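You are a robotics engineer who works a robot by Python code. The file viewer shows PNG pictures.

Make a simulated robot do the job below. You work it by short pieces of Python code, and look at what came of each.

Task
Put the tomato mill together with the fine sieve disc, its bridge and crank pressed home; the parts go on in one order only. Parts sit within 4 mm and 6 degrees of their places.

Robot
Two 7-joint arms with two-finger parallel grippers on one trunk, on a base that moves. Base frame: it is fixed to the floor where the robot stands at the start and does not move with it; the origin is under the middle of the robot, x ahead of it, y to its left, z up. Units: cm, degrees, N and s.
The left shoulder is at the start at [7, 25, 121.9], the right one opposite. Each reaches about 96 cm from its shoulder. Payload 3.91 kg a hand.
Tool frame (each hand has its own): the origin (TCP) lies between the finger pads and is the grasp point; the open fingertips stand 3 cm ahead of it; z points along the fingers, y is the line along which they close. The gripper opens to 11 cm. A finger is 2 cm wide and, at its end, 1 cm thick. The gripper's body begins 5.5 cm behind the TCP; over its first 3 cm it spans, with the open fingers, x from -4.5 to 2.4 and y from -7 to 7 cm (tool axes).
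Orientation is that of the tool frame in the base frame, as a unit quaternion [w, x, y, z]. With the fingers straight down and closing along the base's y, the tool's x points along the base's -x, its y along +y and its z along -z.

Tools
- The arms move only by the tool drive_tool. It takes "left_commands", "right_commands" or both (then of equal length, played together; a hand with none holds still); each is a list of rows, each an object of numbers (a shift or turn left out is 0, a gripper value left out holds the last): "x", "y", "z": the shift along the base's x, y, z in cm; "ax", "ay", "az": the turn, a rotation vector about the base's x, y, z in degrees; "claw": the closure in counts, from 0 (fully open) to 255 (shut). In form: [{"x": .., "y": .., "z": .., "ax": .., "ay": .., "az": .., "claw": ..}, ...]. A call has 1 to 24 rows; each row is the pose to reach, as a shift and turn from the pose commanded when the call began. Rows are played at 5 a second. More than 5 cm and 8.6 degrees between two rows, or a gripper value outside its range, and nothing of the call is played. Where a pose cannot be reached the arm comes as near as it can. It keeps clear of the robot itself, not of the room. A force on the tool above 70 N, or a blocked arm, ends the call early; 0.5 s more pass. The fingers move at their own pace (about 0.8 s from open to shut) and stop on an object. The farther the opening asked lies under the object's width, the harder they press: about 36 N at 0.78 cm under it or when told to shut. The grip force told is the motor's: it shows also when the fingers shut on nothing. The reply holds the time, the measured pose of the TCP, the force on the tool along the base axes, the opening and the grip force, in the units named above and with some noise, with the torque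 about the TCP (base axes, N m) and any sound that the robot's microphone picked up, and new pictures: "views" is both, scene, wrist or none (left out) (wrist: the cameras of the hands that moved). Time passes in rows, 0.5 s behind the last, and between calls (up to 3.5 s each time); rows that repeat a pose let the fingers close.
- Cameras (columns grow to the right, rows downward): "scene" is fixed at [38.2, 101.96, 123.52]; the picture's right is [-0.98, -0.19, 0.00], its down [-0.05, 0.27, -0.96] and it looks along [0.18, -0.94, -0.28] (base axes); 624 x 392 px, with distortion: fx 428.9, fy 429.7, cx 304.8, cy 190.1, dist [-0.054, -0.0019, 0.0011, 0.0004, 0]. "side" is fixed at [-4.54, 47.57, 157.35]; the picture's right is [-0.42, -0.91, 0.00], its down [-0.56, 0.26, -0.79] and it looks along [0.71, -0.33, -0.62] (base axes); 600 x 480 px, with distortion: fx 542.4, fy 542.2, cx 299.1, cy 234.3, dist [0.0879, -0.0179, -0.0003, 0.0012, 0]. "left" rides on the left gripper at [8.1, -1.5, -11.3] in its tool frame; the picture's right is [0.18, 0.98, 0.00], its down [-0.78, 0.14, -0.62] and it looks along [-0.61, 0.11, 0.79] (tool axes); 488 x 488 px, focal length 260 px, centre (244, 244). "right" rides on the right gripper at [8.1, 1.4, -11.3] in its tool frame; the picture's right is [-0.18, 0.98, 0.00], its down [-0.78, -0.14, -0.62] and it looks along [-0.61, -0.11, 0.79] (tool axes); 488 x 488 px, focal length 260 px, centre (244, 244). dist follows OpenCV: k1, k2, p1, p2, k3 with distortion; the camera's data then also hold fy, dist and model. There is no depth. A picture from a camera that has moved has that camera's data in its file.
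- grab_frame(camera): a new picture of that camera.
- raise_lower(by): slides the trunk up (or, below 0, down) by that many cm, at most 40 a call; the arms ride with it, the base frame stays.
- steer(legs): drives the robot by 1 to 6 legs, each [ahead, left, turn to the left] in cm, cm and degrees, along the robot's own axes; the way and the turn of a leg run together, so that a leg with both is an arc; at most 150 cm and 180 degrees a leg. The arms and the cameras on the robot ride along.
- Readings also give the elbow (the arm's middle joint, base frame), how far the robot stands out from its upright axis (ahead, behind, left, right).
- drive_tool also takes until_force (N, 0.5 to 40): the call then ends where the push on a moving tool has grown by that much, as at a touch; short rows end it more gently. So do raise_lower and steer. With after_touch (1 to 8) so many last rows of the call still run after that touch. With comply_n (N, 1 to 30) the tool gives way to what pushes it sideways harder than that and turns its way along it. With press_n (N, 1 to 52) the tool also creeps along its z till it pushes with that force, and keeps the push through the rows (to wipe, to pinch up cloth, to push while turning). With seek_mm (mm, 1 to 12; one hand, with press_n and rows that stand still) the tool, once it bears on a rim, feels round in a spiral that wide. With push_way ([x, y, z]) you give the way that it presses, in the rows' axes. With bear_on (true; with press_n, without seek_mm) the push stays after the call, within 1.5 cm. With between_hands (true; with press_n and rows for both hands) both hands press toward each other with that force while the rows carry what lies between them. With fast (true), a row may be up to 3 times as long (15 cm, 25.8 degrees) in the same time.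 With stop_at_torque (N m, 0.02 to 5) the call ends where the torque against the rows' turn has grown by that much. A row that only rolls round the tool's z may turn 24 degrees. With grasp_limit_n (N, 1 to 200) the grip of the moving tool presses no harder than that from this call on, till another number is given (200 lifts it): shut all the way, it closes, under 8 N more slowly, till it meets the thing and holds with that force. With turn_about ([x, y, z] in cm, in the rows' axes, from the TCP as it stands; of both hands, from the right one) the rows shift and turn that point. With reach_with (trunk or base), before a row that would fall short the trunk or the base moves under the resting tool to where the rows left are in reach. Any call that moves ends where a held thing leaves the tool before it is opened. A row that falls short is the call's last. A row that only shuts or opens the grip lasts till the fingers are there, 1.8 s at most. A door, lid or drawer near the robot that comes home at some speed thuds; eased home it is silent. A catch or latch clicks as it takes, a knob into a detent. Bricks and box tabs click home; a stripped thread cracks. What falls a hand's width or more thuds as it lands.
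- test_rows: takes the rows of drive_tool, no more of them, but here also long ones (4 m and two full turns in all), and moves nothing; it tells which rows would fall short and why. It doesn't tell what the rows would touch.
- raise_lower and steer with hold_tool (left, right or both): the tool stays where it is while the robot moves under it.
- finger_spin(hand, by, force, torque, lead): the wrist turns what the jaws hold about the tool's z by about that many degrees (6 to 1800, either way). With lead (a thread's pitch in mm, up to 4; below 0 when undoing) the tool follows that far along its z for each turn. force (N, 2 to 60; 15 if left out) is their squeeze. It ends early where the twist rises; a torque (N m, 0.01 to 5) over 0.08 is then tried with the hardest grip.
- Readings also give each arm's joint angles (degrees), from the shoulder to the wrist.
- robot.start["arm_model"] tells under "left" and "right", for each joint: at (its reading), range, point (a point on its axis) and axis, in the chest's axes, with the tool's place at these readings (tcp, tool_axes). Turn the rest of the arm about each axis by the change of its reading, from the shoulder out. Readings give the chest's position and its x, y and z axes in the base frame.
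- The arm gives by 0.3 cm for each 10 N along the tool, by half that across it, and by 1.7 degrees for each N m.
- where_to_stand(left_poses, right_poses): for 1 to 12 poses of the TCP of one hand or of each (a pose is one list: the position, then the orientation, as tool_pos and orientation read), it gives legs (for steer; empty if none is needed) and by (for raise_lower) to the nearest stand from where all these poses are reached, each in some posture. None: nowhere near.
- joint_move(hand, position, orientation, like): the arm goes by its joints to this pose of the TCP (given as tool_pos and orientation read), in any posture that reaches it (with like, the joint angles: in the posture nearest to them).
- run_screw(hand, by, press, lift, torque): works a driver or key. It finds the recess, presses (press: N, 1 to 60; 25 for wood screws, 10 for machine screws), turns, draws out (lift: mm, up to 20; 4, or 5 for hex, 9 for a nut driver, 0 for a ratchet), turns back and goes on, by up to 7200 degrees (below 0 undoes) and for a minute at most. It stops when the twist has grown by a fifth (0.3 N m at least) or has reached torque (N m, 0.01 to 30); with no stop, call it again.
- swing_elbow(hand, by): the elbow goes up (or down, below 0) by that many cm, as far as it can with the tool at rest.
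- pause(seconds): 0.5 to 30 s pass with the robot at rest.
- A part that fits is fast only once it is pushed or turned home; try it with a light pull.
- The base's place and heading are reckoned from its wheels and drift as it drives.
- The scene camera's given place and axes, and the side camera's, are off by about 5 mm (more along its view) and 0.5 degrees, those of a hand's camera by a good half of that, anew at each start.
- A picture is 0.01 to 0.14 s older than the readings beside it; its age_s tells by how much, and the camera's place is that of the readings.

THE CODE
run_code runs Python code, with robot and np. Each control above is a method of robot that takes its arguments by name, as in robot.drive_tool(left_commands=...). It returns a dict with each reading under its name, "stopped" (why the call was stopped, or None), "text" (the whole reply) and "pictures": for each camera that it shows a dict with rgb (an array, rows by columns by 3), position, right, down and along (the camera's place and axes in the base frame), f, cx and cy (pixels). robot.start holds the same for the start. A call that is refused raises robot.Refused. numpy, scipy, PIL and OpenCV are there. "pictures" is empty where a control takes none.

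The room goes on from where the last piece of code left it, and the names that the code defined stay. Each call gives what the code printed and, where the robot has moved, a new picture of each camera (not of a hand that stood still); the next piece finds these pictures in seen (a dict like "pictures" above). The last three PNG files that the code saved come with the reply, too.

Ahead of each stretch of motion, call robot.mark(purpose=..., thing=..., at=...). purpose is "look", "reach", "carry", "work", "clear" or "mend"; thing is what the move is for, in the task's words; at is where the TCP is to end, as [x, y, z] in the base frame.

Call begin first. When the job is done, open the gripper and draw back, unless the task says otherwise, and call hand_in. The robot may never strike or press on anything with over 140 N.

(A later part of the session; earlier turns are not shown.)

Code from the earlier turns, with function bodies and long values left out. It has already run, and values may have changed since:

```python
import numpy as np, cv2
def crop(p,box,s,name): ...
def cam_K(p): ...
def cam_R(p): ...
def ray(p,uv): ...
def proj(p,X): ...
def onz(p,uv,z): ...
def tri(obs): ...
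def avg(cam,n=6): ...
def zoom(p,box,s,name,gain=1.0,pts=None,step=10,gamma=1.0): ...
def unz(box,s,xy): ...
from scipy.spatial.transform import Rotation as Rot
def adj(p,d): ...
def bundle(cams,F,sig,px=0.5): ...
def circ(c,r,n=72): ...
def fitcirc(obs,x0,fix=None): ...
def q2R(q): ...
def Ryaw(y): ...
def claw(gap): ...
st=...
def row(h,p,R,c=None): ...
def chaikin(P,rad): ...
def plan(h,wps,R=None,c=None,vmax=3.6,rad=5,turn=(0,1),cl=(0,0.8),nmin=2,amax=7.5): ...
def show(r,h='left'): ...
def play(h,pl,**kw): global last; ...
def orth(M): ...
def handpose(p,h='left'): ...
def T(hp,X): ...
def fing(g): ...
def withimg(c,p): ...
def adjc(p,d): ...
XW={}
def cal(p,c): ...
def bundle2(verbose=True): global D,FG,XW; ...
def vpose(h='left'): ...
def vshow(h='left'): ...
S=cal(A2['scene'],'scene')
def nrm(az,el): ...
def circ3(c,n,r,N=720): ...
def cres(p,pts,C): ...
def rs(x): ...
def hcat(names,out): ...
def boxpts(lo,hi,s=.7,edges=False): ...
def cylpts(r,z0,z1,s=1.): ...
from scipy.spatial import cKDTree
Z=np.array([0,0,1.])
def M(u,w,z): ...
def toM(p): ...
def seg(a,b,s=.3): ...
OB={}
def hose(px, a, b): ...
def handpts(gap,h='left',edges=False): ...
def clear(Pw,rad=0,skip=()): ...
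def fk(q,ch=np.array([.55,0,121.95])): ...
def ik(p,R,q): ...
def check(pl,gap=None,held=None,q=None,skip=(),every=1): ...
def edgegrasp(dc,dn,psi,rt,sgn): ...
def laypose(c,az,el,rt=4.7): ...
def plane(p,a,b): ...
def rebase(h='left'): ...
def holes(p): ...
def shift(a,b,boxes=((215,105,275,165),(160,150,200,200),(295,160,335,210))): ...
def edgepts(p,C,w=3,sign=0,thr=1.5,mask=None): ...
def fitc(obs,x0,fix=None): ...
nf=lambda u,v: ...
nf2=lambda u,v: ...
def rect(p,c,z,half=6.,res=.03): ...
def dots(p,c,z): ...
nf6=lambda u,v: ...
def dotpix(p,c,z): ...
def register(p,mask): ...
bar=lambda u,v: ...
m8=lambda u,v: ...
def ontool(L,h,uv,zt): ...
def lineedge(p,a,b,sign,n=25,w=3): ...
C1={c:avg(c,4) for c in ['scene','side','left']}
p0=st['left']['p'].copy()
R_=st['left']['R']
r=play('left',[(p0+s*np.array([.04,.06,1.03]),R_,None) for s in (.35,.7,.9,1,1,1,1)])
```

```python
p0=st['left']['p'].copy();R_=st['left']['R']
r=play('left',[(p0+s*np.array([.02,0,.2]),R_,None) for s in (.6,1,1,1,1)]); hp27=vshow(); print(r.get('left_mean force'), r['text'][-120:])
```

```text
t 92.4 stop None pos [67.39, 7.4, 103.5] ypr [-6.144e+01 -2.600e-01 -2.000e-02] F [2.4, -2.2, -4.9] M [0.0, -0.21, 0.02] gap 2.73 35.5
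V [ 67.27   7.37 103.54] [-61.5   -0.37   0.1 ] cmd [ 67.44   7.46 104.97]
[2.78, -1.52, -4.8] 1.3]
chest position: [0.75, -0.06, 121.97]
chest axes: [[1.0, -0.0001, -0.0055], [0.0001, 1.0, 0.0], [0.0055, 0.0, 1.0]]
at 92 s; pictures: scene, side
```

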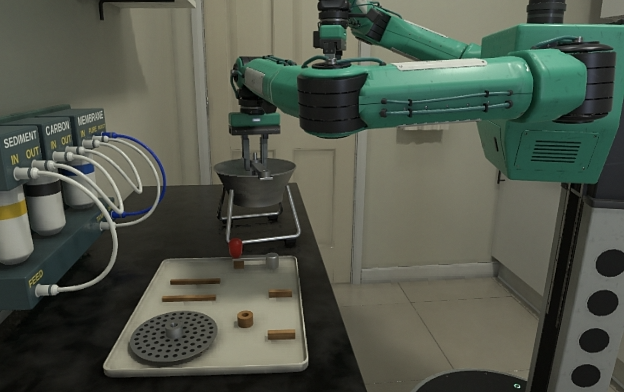

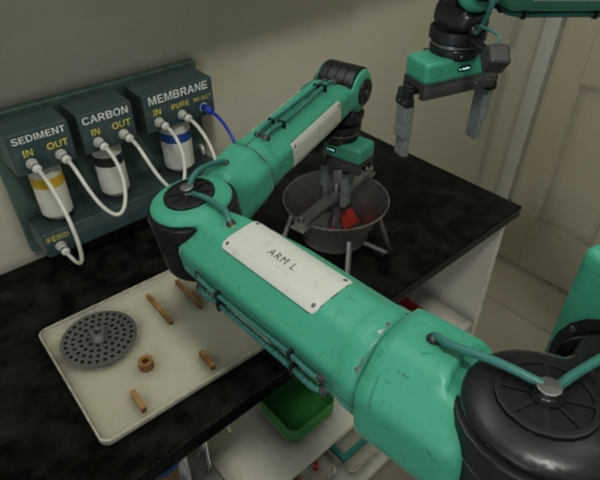

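```python
OB['bridge']=(seg(M(0,-10.65,101.6),M(0,10.65,101.6)),1.55); OB['paddle']=(seg(M(0,0,95),M(0,0,104.2)),.55); del OB['blades']
KD={k:(cKDTree(v[0]),v[1]) for k,v in OB.items()}
robot.mark(purpose='clear',thing='bridge',at=[67.3,7.4,109.0])
st['left']['p']=hp27[0]+np.array([-.05,.03,.24]); R_=st['left']['R']; p0=hp27[0].copy()
pre=[(p0,R_,255),(p0,R_,claw(4.6))]
ch=XW['chub']; Rc=Ryaw(14.5)
sv=dict(st['left']); st['left'].update(p=p0,c=claw(4.6))
pl=plan('left',[(67.3,7.4,110.3),(ch[0]-.3,ch[1]+1.0,109.5),(ch[0],ch[1],94.5)],Rc,claw(4.6),vmax=3.4,rad=4,turn=(.14,.7),amax=8)
check(pl,every=1)
st['left']=sv
r=play('left',pre)
robot.mark(purpose='reach',thing='crank',at=[float(ch[0]),float(ch[1]),89.3])
```

```text
0 [ 67.3   7.4 103.9] [ 85.  21. -81.  78.  84. -96.  -5.] fing:bridge 0.71 body:paddle 4.69 cam:bridge 11.15 arm:paddle 12.61
1 [ 67.3   7.4 105.1] [ 86.  21. -81.  78.  84. -97.  -5.] fing:bridge 0.75 body:paddle 5.9 cam:bridge 12.35 arm:paddle 13.78
2 [ 67.3   7.4 107.1] [ 88.  20. -80.  78.  86. -98.  -5.] fing:paddle 1.68 body:paddle 7.9 cam:bridge 14.35 arm:paddle 15.7
3 [ 66.9   8.3 109.3] [  89.   22.  -79.   79.   87. -100.   -4.] fing:paddle 2.4 body:paddle 10.05 cam:bridge 16.49 arm:bridge 17.68
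4 [ 65.9  10.3 110.1] [  89.   25.  -79.   82.   87. -101.    4.] fing:paddle 3.34 body:paddle 10.89 cam:bridge 17.5 arm:bridge 18.64
5 [ 64.9  12.5 110.1] [  89.   28.  -78.   85.   88. -101.   12.] fing:bridge 4.1 body:paddle 10.87 cam:bridge 17.9 arm:bridge 18.98
6 [ 63.9  14.7 110. ] [  89.   31.  -78.   89.   88. -101.   20.] fing:bridge 3.92 body:paddle 11.05 cam:bridge 18.46 arm:bridge 19.31
7 [ 62.9  16.9 109.9] [  88.   35.  -77.   91.   89. -102.   28.] fing:bridge 3.77 body:paddle 11.73 cam:bridge 19.08 arm:bridge 19.67
8 [ 61.9  19.1 109.8] [  88.   38.  -77.   94.   89. -102.   35.] fing:bridge 3.65 body:bridge 12.18 cam:bridge 19.62 arm:bridge 20.06
9 [ 60.9  21.3 109.8] [  87.   41.  -77.   97.   89. -102.   42.] fing:bridge 3.76 body:bridge 12.09 cam:bridge 20.12 arm:bridge 20.47
10 [ 59.9  23.4 109.7] [  87.   45.  -76.   99.   90. -102.   49.] fing:bridge 4.65 body:bridge 12.01 cam:bridge 20.59 arm:bridge 20.92
11 [ 58.9  25.6 109.3] [  86.   48.  -76.  101.   90. -102.   56.] fing:bridge 6.0 body:bridge 11.93 cam:bridge 20.79 arm:bridge 21.27
12 [ 58.2  27.1 107.7] [  85.   51.  -76.  103.   89. -100.   63.] fing:bridge 6.67 body:bridge 10.92 cam:bridge 19.65 arm:bridge 20.37
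13 [ 58.1  27.3 105.3] [ 83.  51. -77. 103.  87. -98.  66.] fing:lug 6.38 body:bridge 8.92 cam:bridge 17.71 arm:bridge 18.34
14 [ 58.1  27.2 102.9] [ 81.  51. -78. 103.  86. -96.  66.] fing:lug 5.79 body:bridge 6.78 cam:bridge 15.95 arm:bridge 16.13
15 [ 58.2  27.  100.5] [ 79.  51. -79. 103.  84. -94.  66.] fing:lug 5.53 body:bridge 4.85 cam:bridge 14.32 arm:bridge 13.97
16 [58.2 26.8 98.1] [ 77.  51. -80. 103.  82. -91.  66.] fing:lug 5.36 body:bridge 3.36 cam:bridge 12.76 arm:bridge 11.87
17 [58.3 26.7 96.1] [ 75.  50. -81. 102.  81. -90.  66.] fing:crank 5.05 body:lug 2.59 cam:bridge 11.54 arm:bridge 10.19
18 [58.3 26.6 94.9] [ 75.  50. -82. 102.  80. -89.  66.] fing:crank 3.97 body:lug 2.48 cam:lug 10.87 arm:bridge 9.21
19 [58.3 26.6 94.5] [ 74.  50. -82. 101.  80. -88.  66.] fing:crank 3.62 body:lug 2.47 cam:lug 10.64 arm:bridge 8.89
t 93.8 stop None pos [67.45, 7.4, 103.57] ypr [-6.144e+01 -2.600e-01 -2.000e-02] F [0.1, -0.4, 0.5] M [-0.01, 0.0, 0.02] gap 4.65 0.1
at 94 s; pictures: scene, left, side
```

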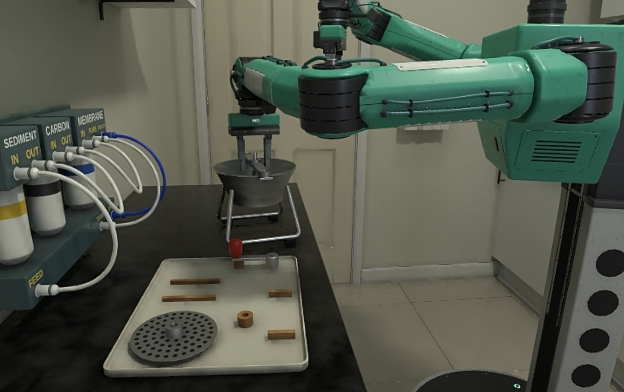

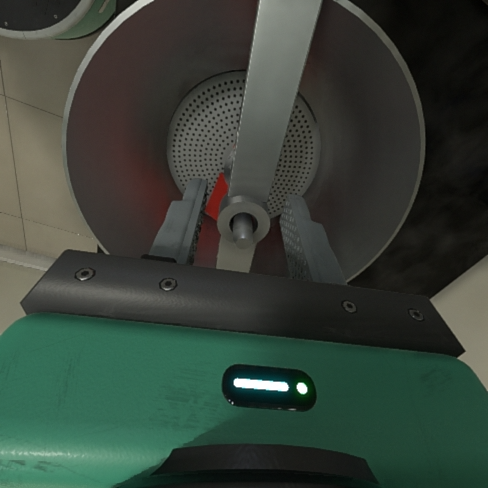

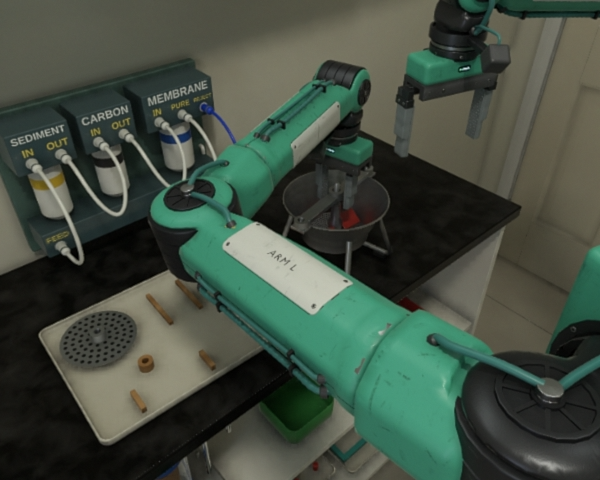

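```python
C2={c:avg(c,4) for c in ['left','side','scene']}
r=play('left',pl); hp28=vshow()
C3={c:avg(c,4) for c in ['scene','side','left','right']}
Lc=cal(C3['left'],'left')
zoom(C3['left'],(170,110,330,285),6,'a.png',1.3,pts=np.r_[proj(Lc,circ(ch,1.3,16)),proj(Lc,circ([ch[0],ch[1],85.9],1.3,16))])
zoom(C3['scene'],(220,215,305,285),12,'b.png',1.5,pts=proj(S,[[ch[0],ch[1],z] for z in (85,86,87,88,89)]))
zoom(C3['side'],(270,145,400,245),9,'c.png',1.8)
```

```text
t 98.3 stop None pos [58.47, 26.7, 94.36] ypr [14.82  0.28 -0.5 ] F [-1.0, 0.2, -0.3] M [0.0, -0.01, -0.02] gap 4.65 0.1
V [58.58 26.71 94.31] [14.76  0.21 -0.51] cmd [58.29 26.61 94.5 ]
at 98 s; pictures: scene, left, side, a.png, b.png, c.png
```

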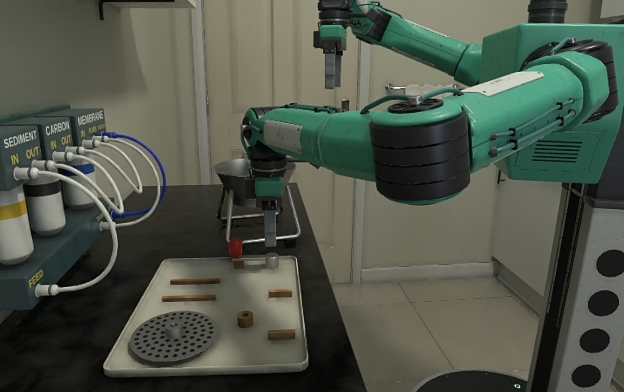

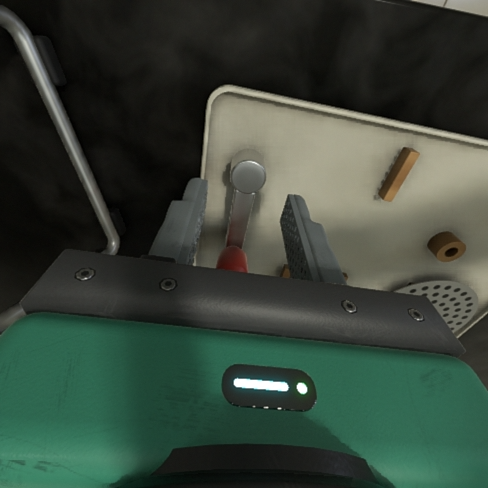

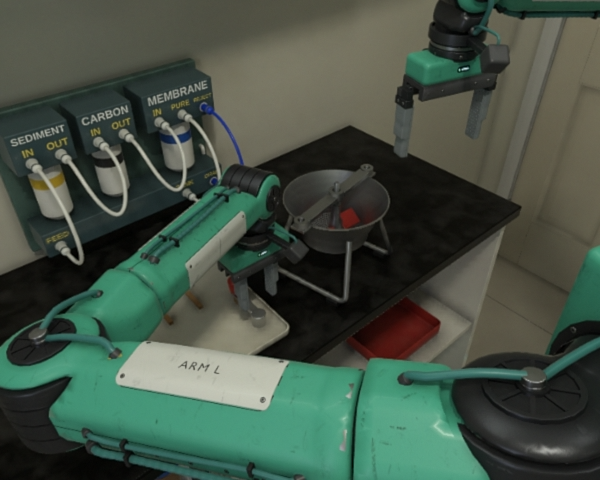

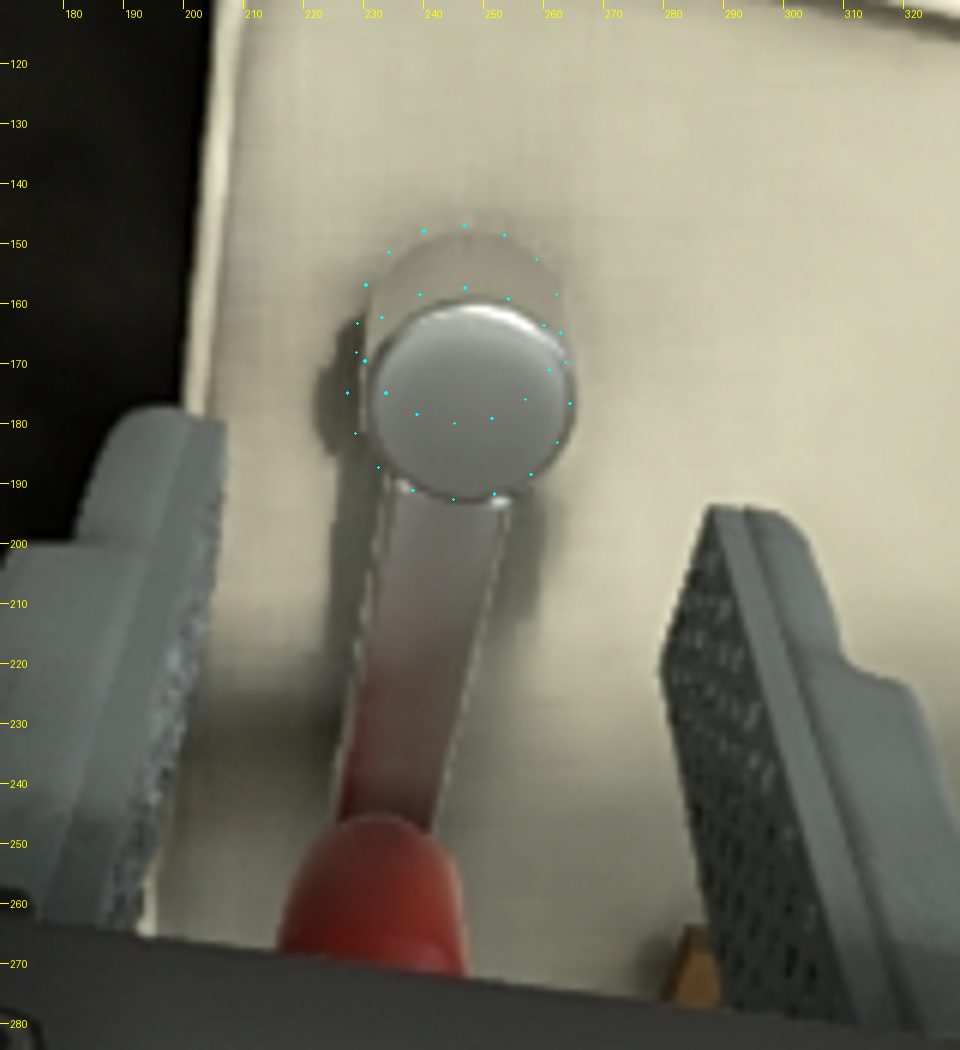

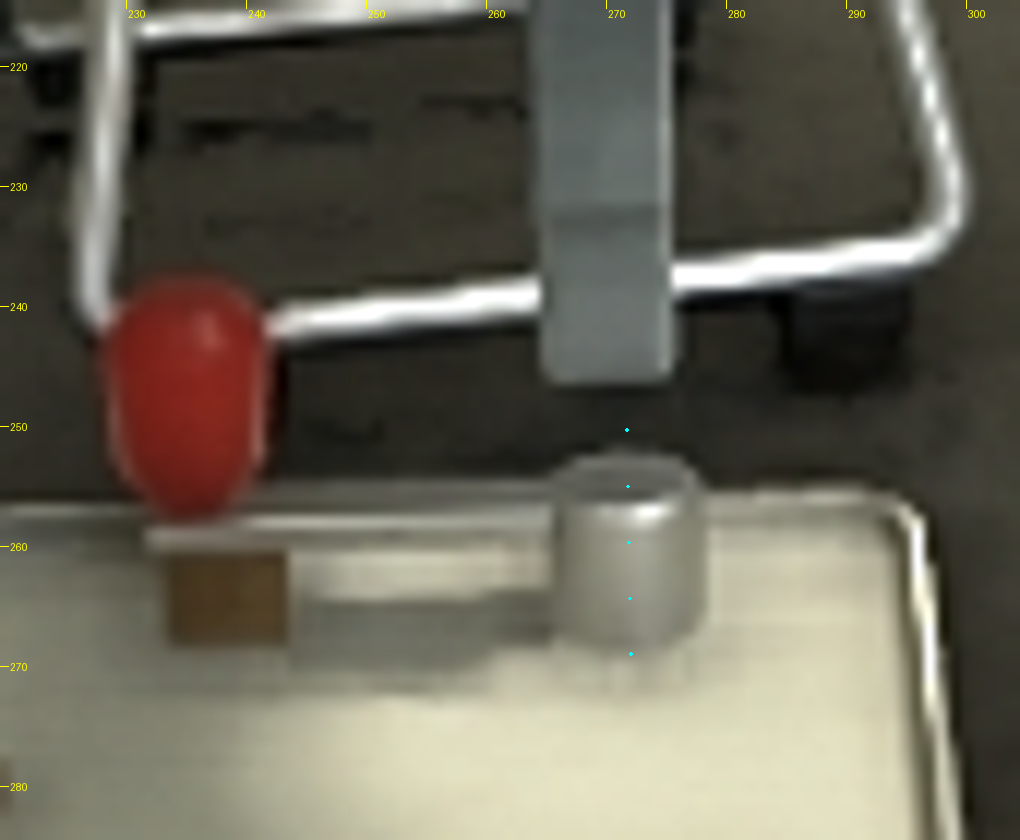

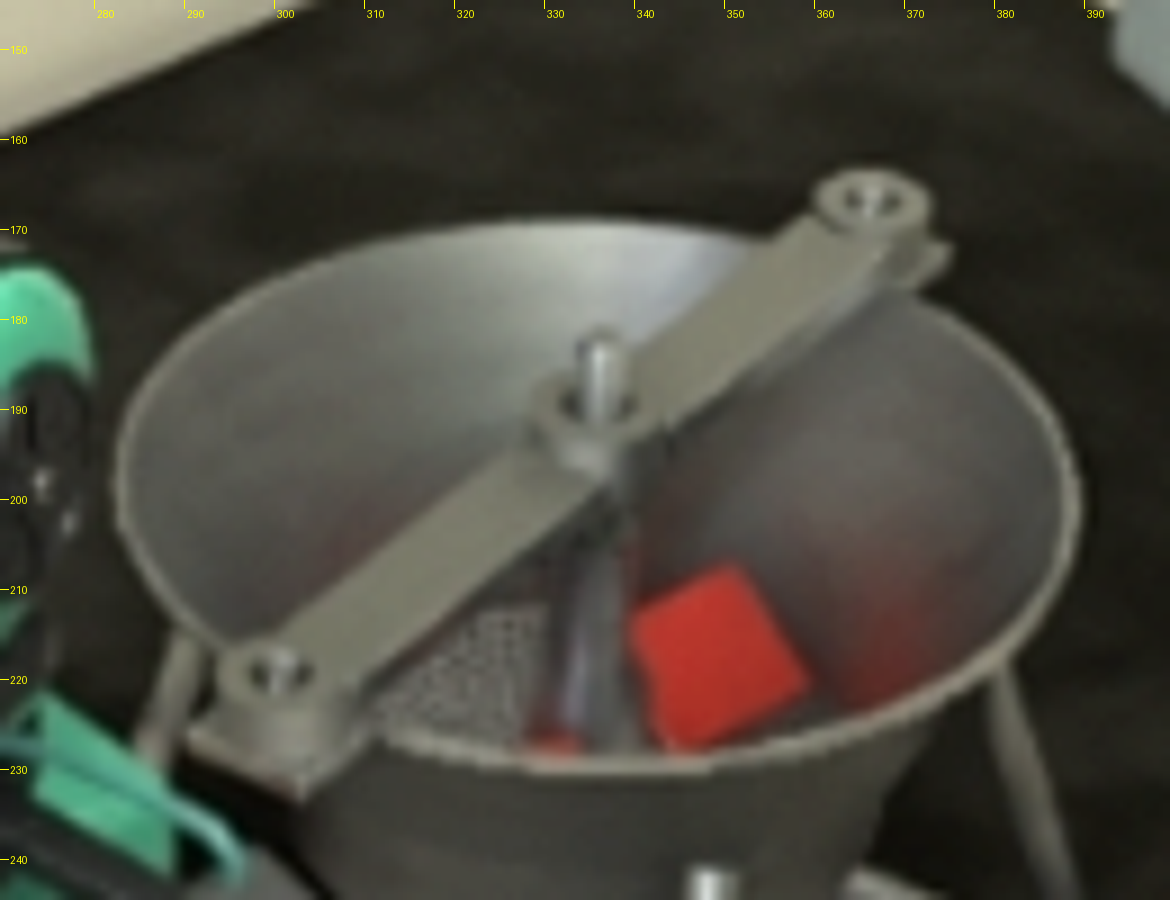

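```python
e=[unz((170,110),6,q_) for q_ in [(366,400),(577,402),(470,298),(466,503),(397,326),(547,330),(394,470),(543,474)]]
f=fitc([(Lc,e)],[ch[0],ch[1],87.98,1.25],{2:87.98}); print(f)
st['left']['p']=hp28[0].copy()
pl=plan('left',[(f[0][0],f[0][1],89.55)],Rc,claw(3.7),vmax=1.5)
p0=pl[-1][0]
pl+=[(p0,Rc,claw(3.4)),(p0,Rc,255),(p0,Rc,255)]
r=play('left',pl); hp29=vshow()
Ka=avg('left',3);Lk=cal(Ka,'left'); Sk=avg('scene',3)
zoom(Ka,(170,130,330,285),6,'a.png',1.3,pts=np.r_[proj(Lk,T(hp29,circ([0,0,hp29[0][2]-87.98],1.25,16))),proj(Lk,T(hp29,circ([0,0,hp29[0][2]-85.75],1.25,16)))])
zoom(Sk,(220,215,305,285),12,'b.png',1.5)
```

```text
(array([58.348, 26.787, 87.98 ,  1.257]), 0.14, 9)
t 101.2 stop None pos [57.99, 26.67, 89.7] ypr [14.7  -0.07 -0.57] F [1.4, 1.1, 0.4] M [-0.01, -0.02, 0.02] gap 2.52 36.1
V [58.08 26.54 89.68] [14.75 -0.05 -0.68] cmd [58.35 26.79 89.55]
at 101 s; pictures: scene, left, side, a.png, b.png
```

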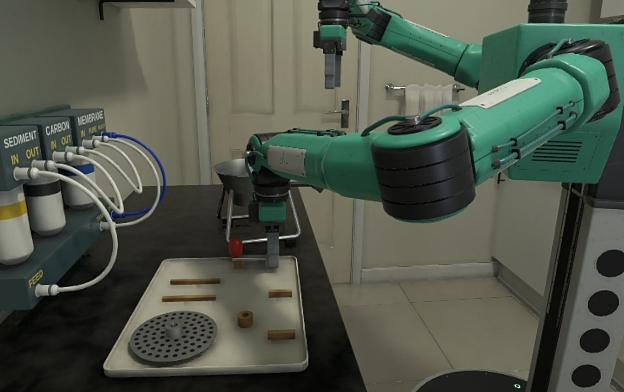

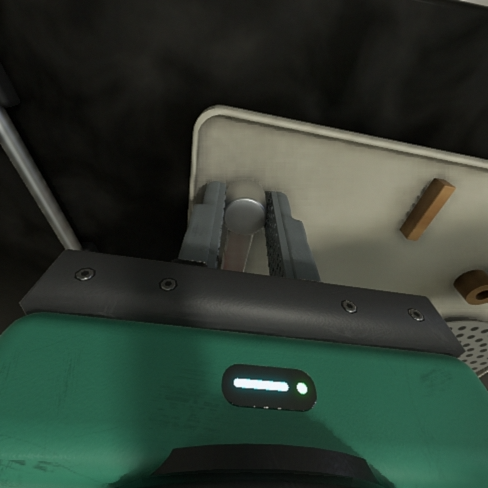

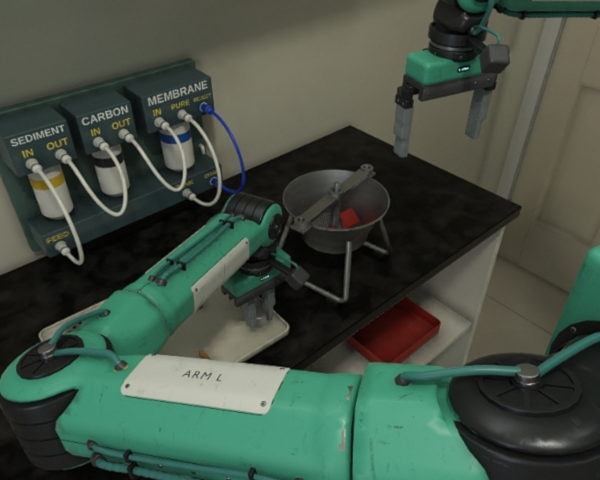

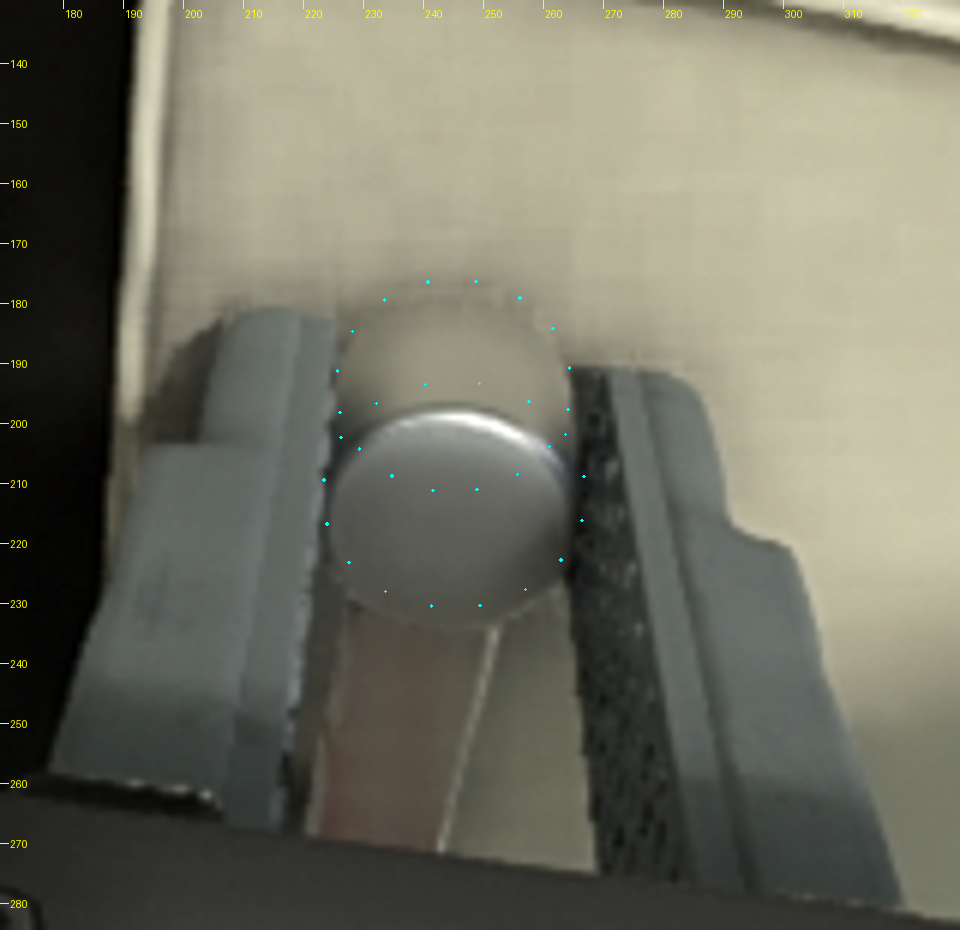

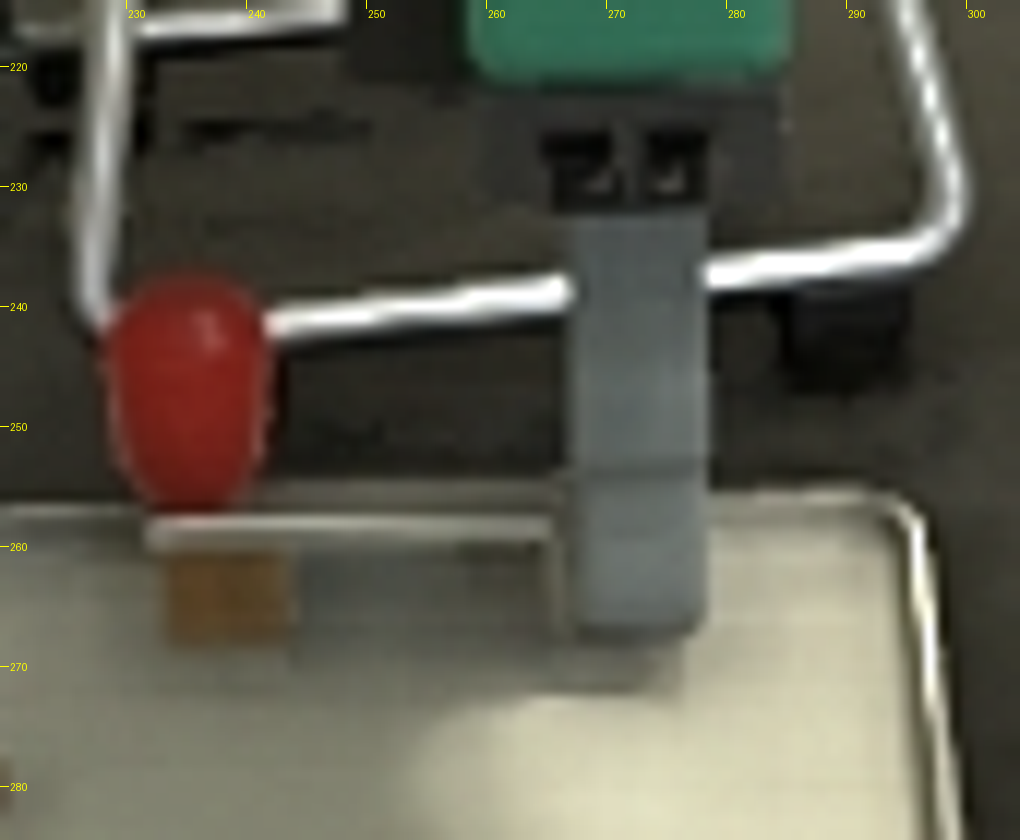

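```python
robot.mark(purpose='carry',thing='crank',at=[67.1,7.25,107.2])
st['left']['p']=hp29[0].copy(); st['left']['R']=Rot.from_matrix(hp29[1]); p0=hp29[0]
OB['rhand']=(T(handpose(C3['right'],'right'),np.vstack(list(handpts(11,'right').values()))),0); KD={k:(cKDTree(v[0]),v[1]) for k,v in OB.items()}
hd=np.vstack([circ([-.22,0,3.95],1.25,16),circ([-7.2,0,2.4],1.3,16),seg([0,0,2.4],[-7,0,2.4])])
pl=plan('left',[(p0[0],p0[1]+.4,110.8),(67.1,7.25,110.8),(67.1,7.25,109.6)],Rc,vmax=2.7,rad=7)
check(pl,gap=2.5,held=hd,every=2,skip=('crank','knob'))
t=robot.test_rows(left_commands=[row('left',x[0],x[1]) for x in pl]);print(t['text'])
if 'every row' in t['text']:
    r=play('left',pl); hp30=vshow()
    C4={c:avg(c,4) for c in ['scene','side','left','right']}
    zoom(Ka,(170,110,330,285),5,'a.png',1.4);zoom(C4['left'],(170,110,330,285),5,'b.png',1.4);hcat(['a.png','b.png'],'a.png')
    zoom(C4['side'],(295,130,385,215),12,'b.png',1.8)
    zoom(C4['scene'],(205,105,305,190),11,'c.png',1.5)
```

```text
0 [58.1 26.5 90.1] [ 70.  49. -83. 100.  77. -84.  65.] fing:tray 1.15 body:lug 2.75 cam:lug 9.4 arm:bridge 6.15 held:table 1.36
2 [58.1 26.6 93.7] [ 73.  50. -82. 102.  79. -87.  66.] fing:tray 4.46 body:lug 2.62 cam:lug 10.49 arm:bridge 8.51 held:tray 3.96
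4 [58.1 26.7 99.1] [ 77.  51. -79. 103.  83. -92.  66.] fing:lug 6.35 body:bridge 3.84 cam:bridge 13.46 arm:bridge 12.76 held:tray 9.07
6 [ 58.1  26.8 104.5] [ 82.  51. -77. 103.  87. -97.  66.] fing:bridge 6.79 body:bridge 8.02 cam:rhand 13.08 arm:rhand 14.52 held:lug 8.02
8 [ 59.   25.  109.3] [  86.   47.  -76.  101.   90. -102.   68.] fing:bridge 6.48 body:bridge 11.97 cam:rhand 10.71 arm:rhand 13.18 held:bridge 6.94
10 [ 61.1  20.4 110.8] [  88.   40.  -76.   96.   90. -103.   70.] fing:bridge 4.81 body:rhand 10.82 cam:rhand 6.08 arm:rhand 10.06 held:bridge 4.3
12 [ 63.3  15.5 110.8] [  89.   33.  -77.   90.   89. -102.   71.] fing:bridge 4.62 body:rhand 9.53 cam:rhand 2.62 arm:rhand 7.98 held:bridge 3.7
14 [ 65.6  10.6 110.7] [  89.   25.  -78.   82.   88. -102.   72.] fing:paddle 3.15 body:rhand 8.6 cam:rhand 3.34 arm:rhand 6.91 held:paddle 2.94
16 [ 67.    7.4 110. ] [  89.   20.  -78.   77.   87. -101.   71.] fing:paddle 2.42 body:rhand 8.71 cam:rhand 4.23 arm:rhand 6.14 held:paddle 1.6
17 [ 67.1   7.2 109.6] [  89.   20.  -78.   77.   87. -101.   71.] fing:paddle 2.09 body:rhand 8.75 cam:rhand 4.56 arm:rhand 6.11 held:paddle 1.3
every row is in reach
t 105.7 stop None pos [67.13, 7.37, 109.64] ypr [14.25  0.27  0.31] F [-0.3, -0.6, -0.2] M [0.0, 0.0, 0.0] gap 2.52 35.7
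V [ 67.16   7.3  109.63] [14.27  0.16  0.38] cmd [ 67.1    7.25 109.6 ]
at 106 s; pictures: scene, left, side, a.png, b.png, c.png
```

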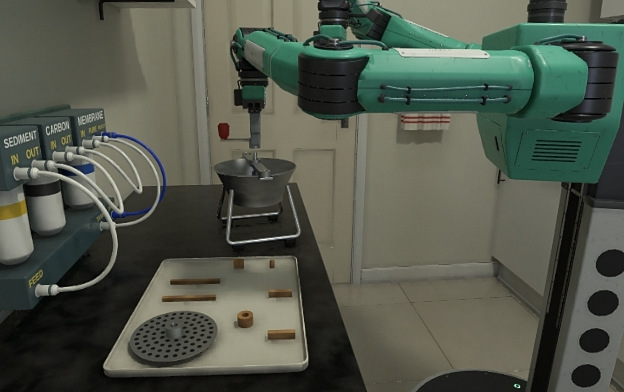

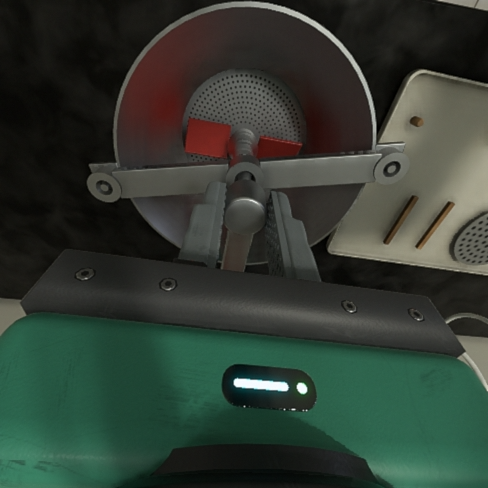

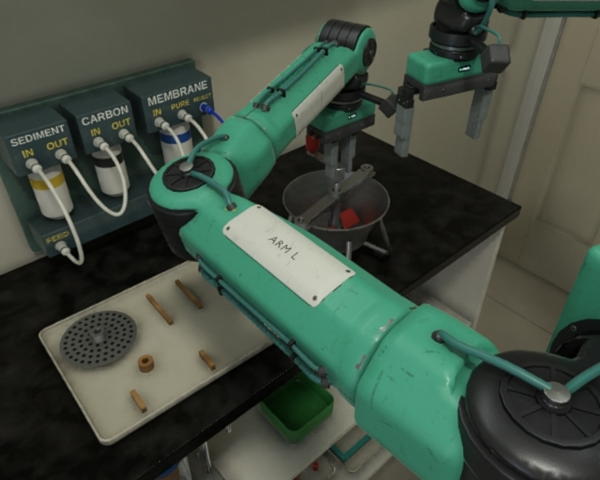

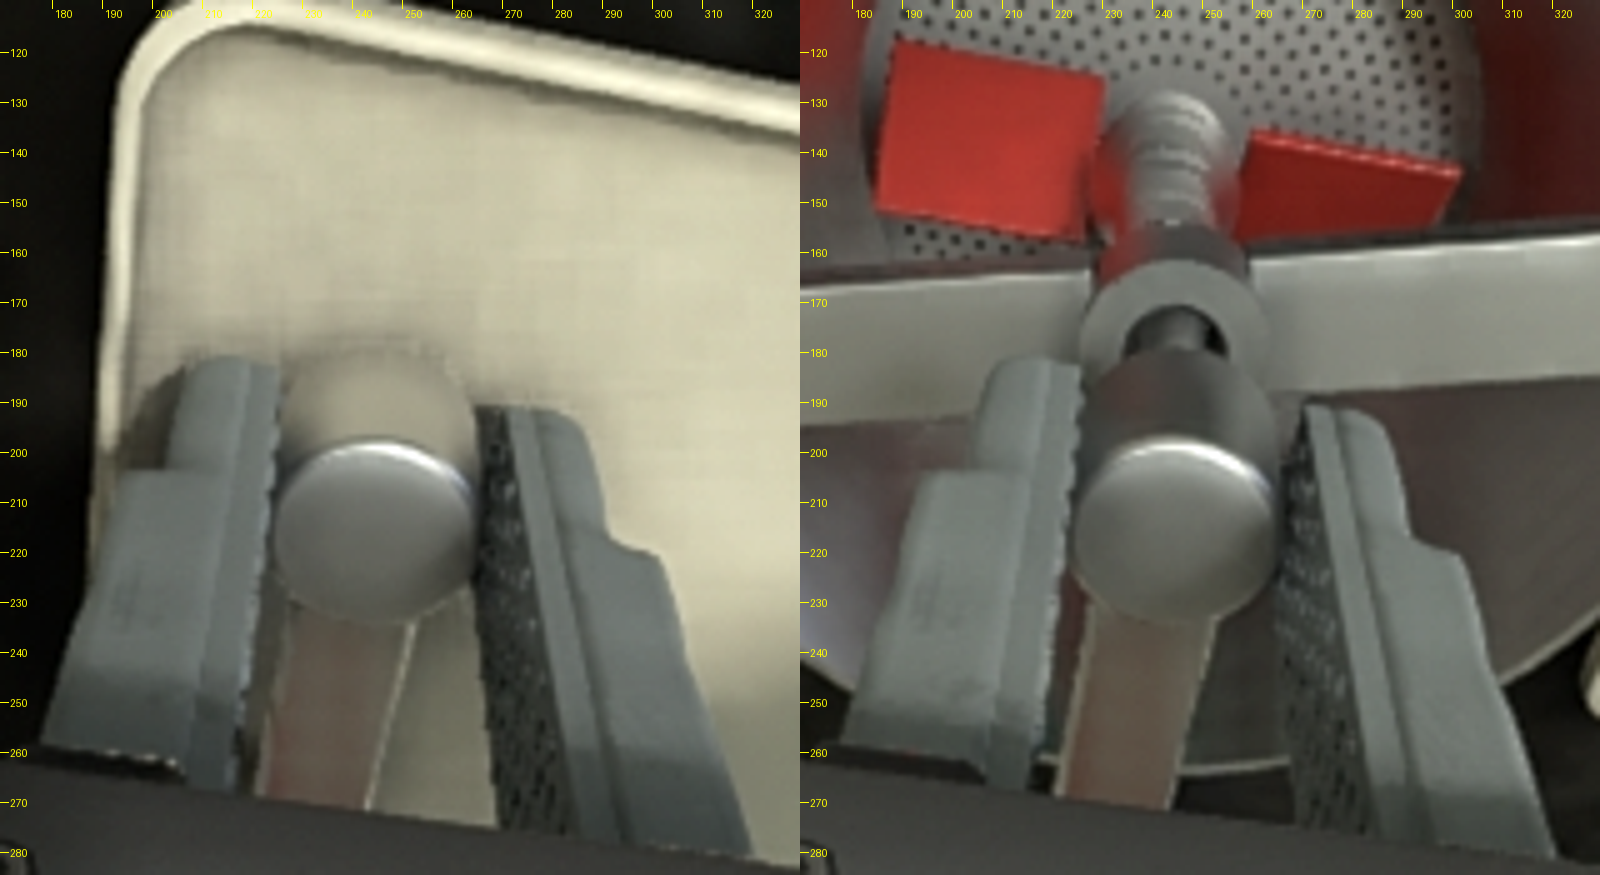

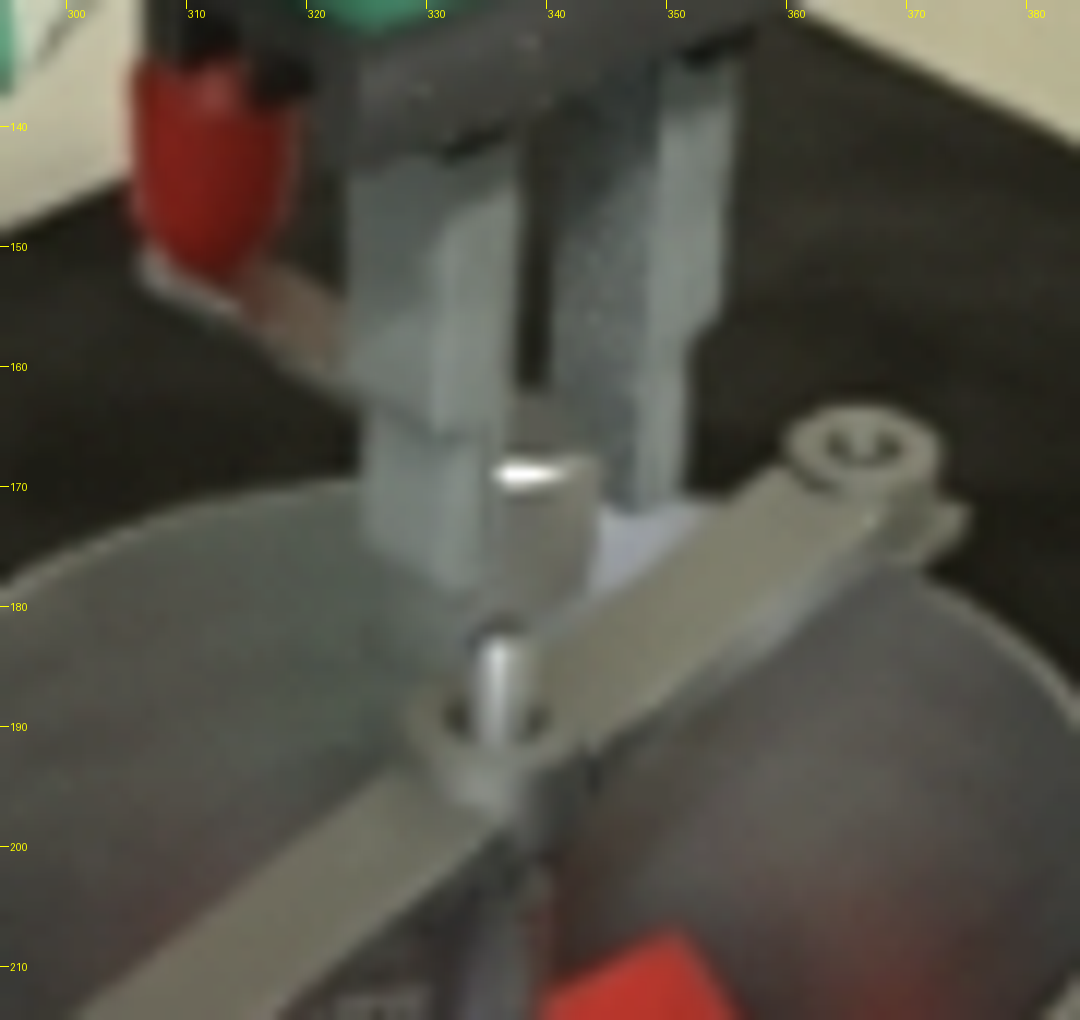

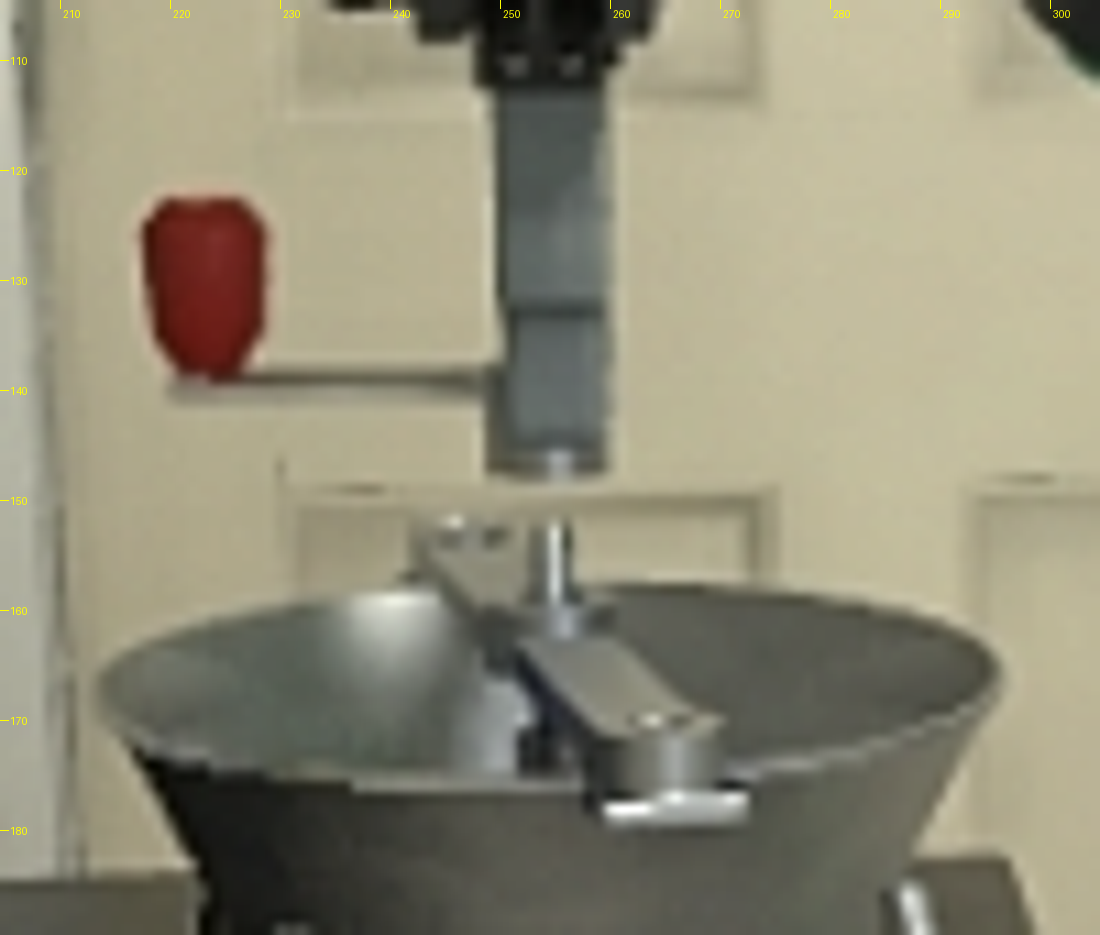

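```python
L4c=cal(C4['left'],'left'); h4=handpose(C4['left'])
e=edgepts(L4c,circ([67.3,7.3,102.95],1.4,90),3,0,mask=lambda u,v:v<170)
fb=fitc([(L4c,e)],[67.3,7.3,102.95,1.4],{2:102.95,3:1.4}); print('boss',fb)
e=edgepts(L4c,circ([67.3,7.3,102.95],.76,60),2.5,1,mask=lambda u,v:v<178)
fh=fitc([(L4c,e)],[67.3,7.3,102.95,.76],{2:102.95,3:.76}); print('hole',fh)
c0=T(h4,[-.22,0,3.93])[0]
e=[unz((170,110),5,(a-800,b)) for a,b in [(1175,346),(1130,355),(1098,385),(1225,360),(1256,392)]]
fc=fitc([(L4c,e)],list(c0)+[1.25],{2:c0[2],3:1.25}); print('crank hub bottom',fc,c0)
ends=[]
for q_ in [(104,186.5),(392,167.5)]:
    c_=onz(L4c,q_,102.55); e=edgepts(L4c,circ(c_,.58,40),2.5,1); f_=fitc([(L4c,e)],list(c_)+[.58],{2:102.55}); ends.append(f_[0][:3]); print(f_)
print('ends mid',np.mean(ends,0),np.linalg.norm(ends[0]-ends[1]))
L2c=cal(C2['left'],'left')
zoom(C2['left'],(205,185,285,260),12,'a.png',1.5)
print('spindle vs hole',onz(L2c,(243,241.5),104.55),onz(L2c,(243,222.5),102.95))
```

```text
boss (array([ 67.41 ,   7.437, 102.95 ,   1.4  ]), 0.07, 32)
hole (array([ 67.424,   7.43 , 102.95 ,   0.76 ]), 0.09, 26)
crank hub bottom (array([ 67.344,   7.325, 105.701,   1.25 ]), 0.09, 7) [ 67.36199424   7.37647297 105.70097691]
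(array([ 72.507,  -1.936, 102.55 ,   0.601]), 0.06, 41)
(array([ 62.344,  16.83 , 102.55 ,   0.597]), 0.07, 41)
ends mid [ 67.4255   7.447  102.55  ] 21.341258749192843
spindle vs hole [ 67.23121267   7.46714018 104.55      ] [ 67.20587847   7.49818911 102.95      ]
at 106 s; pictures: a.png
```

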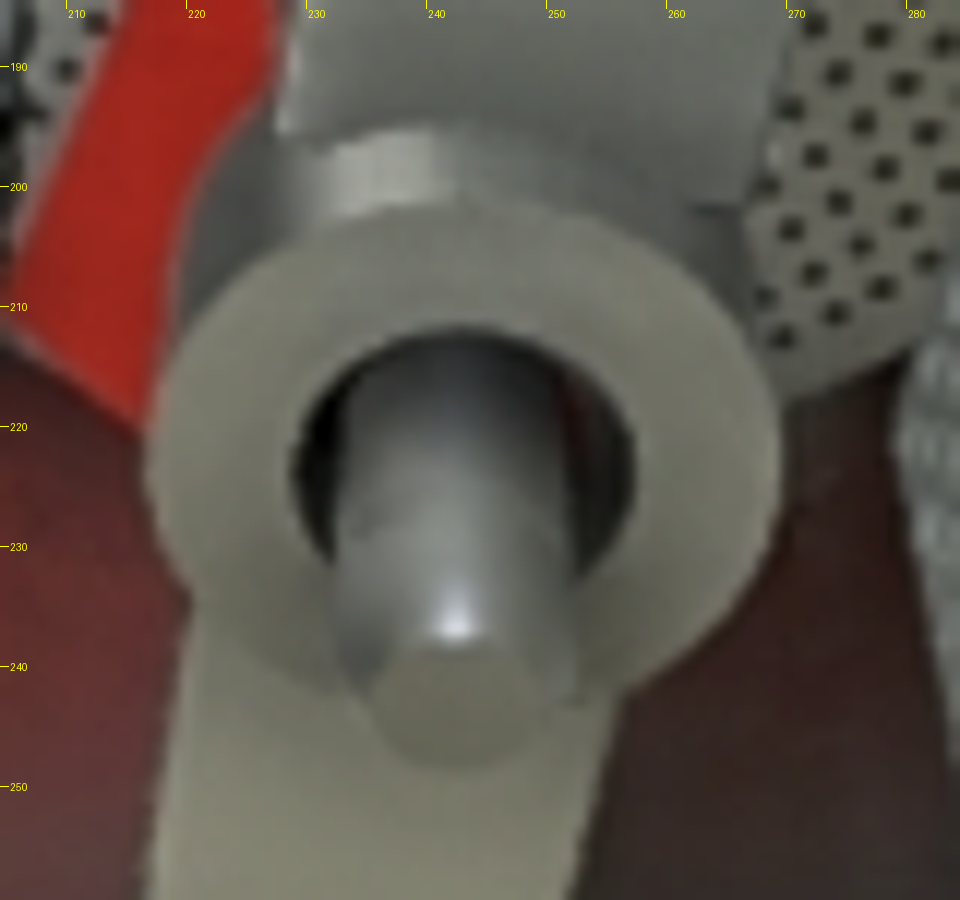

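```python
st['left']['p']=h4[0].copy()
x,y=h4[0][:2]+[0,.02]
pl=[((x,y,z),Rc,None) for z in [109.2,108.85]+list(np.arange(108.6,106.6,-.16))]
r=play('left',pl,until_force=6); hp31=vshow(); print(r['text'][-250:])
C5={c:avg(c,4) for c in ['scene','side','left']}
zoom(C5['left'],(170,110,330,285),5,'a.png',1.4)
zoom(C5['side'],(295,130,385,215),12,'b.png',1.8)
zoom(C5['scene'],(205,105,305,190),11,'c.png',1.5)
```

```text
t 109.0 stop stopped in row 14 (left hand): the force on the tool changed by as much as was asked; the commanded pose now lies on the row's line, as far along as the tool got pos [66.98, 7.47, 107.22] ypr [14.25  0.07 -0.36] F [0.0, -1.7, 0.4] M [-0.18, -0.02, -0.03] gap 2.51 35.7
V [ 67.17   7.43 107.3 ] [14.11  0.04 -0.32] cmd [ 66.98   7.47 107.22]
1.91]
chest axes: [[1.0, 0.0, -0.0045], [0.0, 1.0, 0.0], [0.0045, 0.0, 1.0]]
heard: snap
stopped in row 14 (left hand): the force on the tool changed by as much as was asked; the commanded pose now lies on the row's line, as far along as the tool got
at 109 s; pictures: scene, left, side, a.png, b.png, c.png
```

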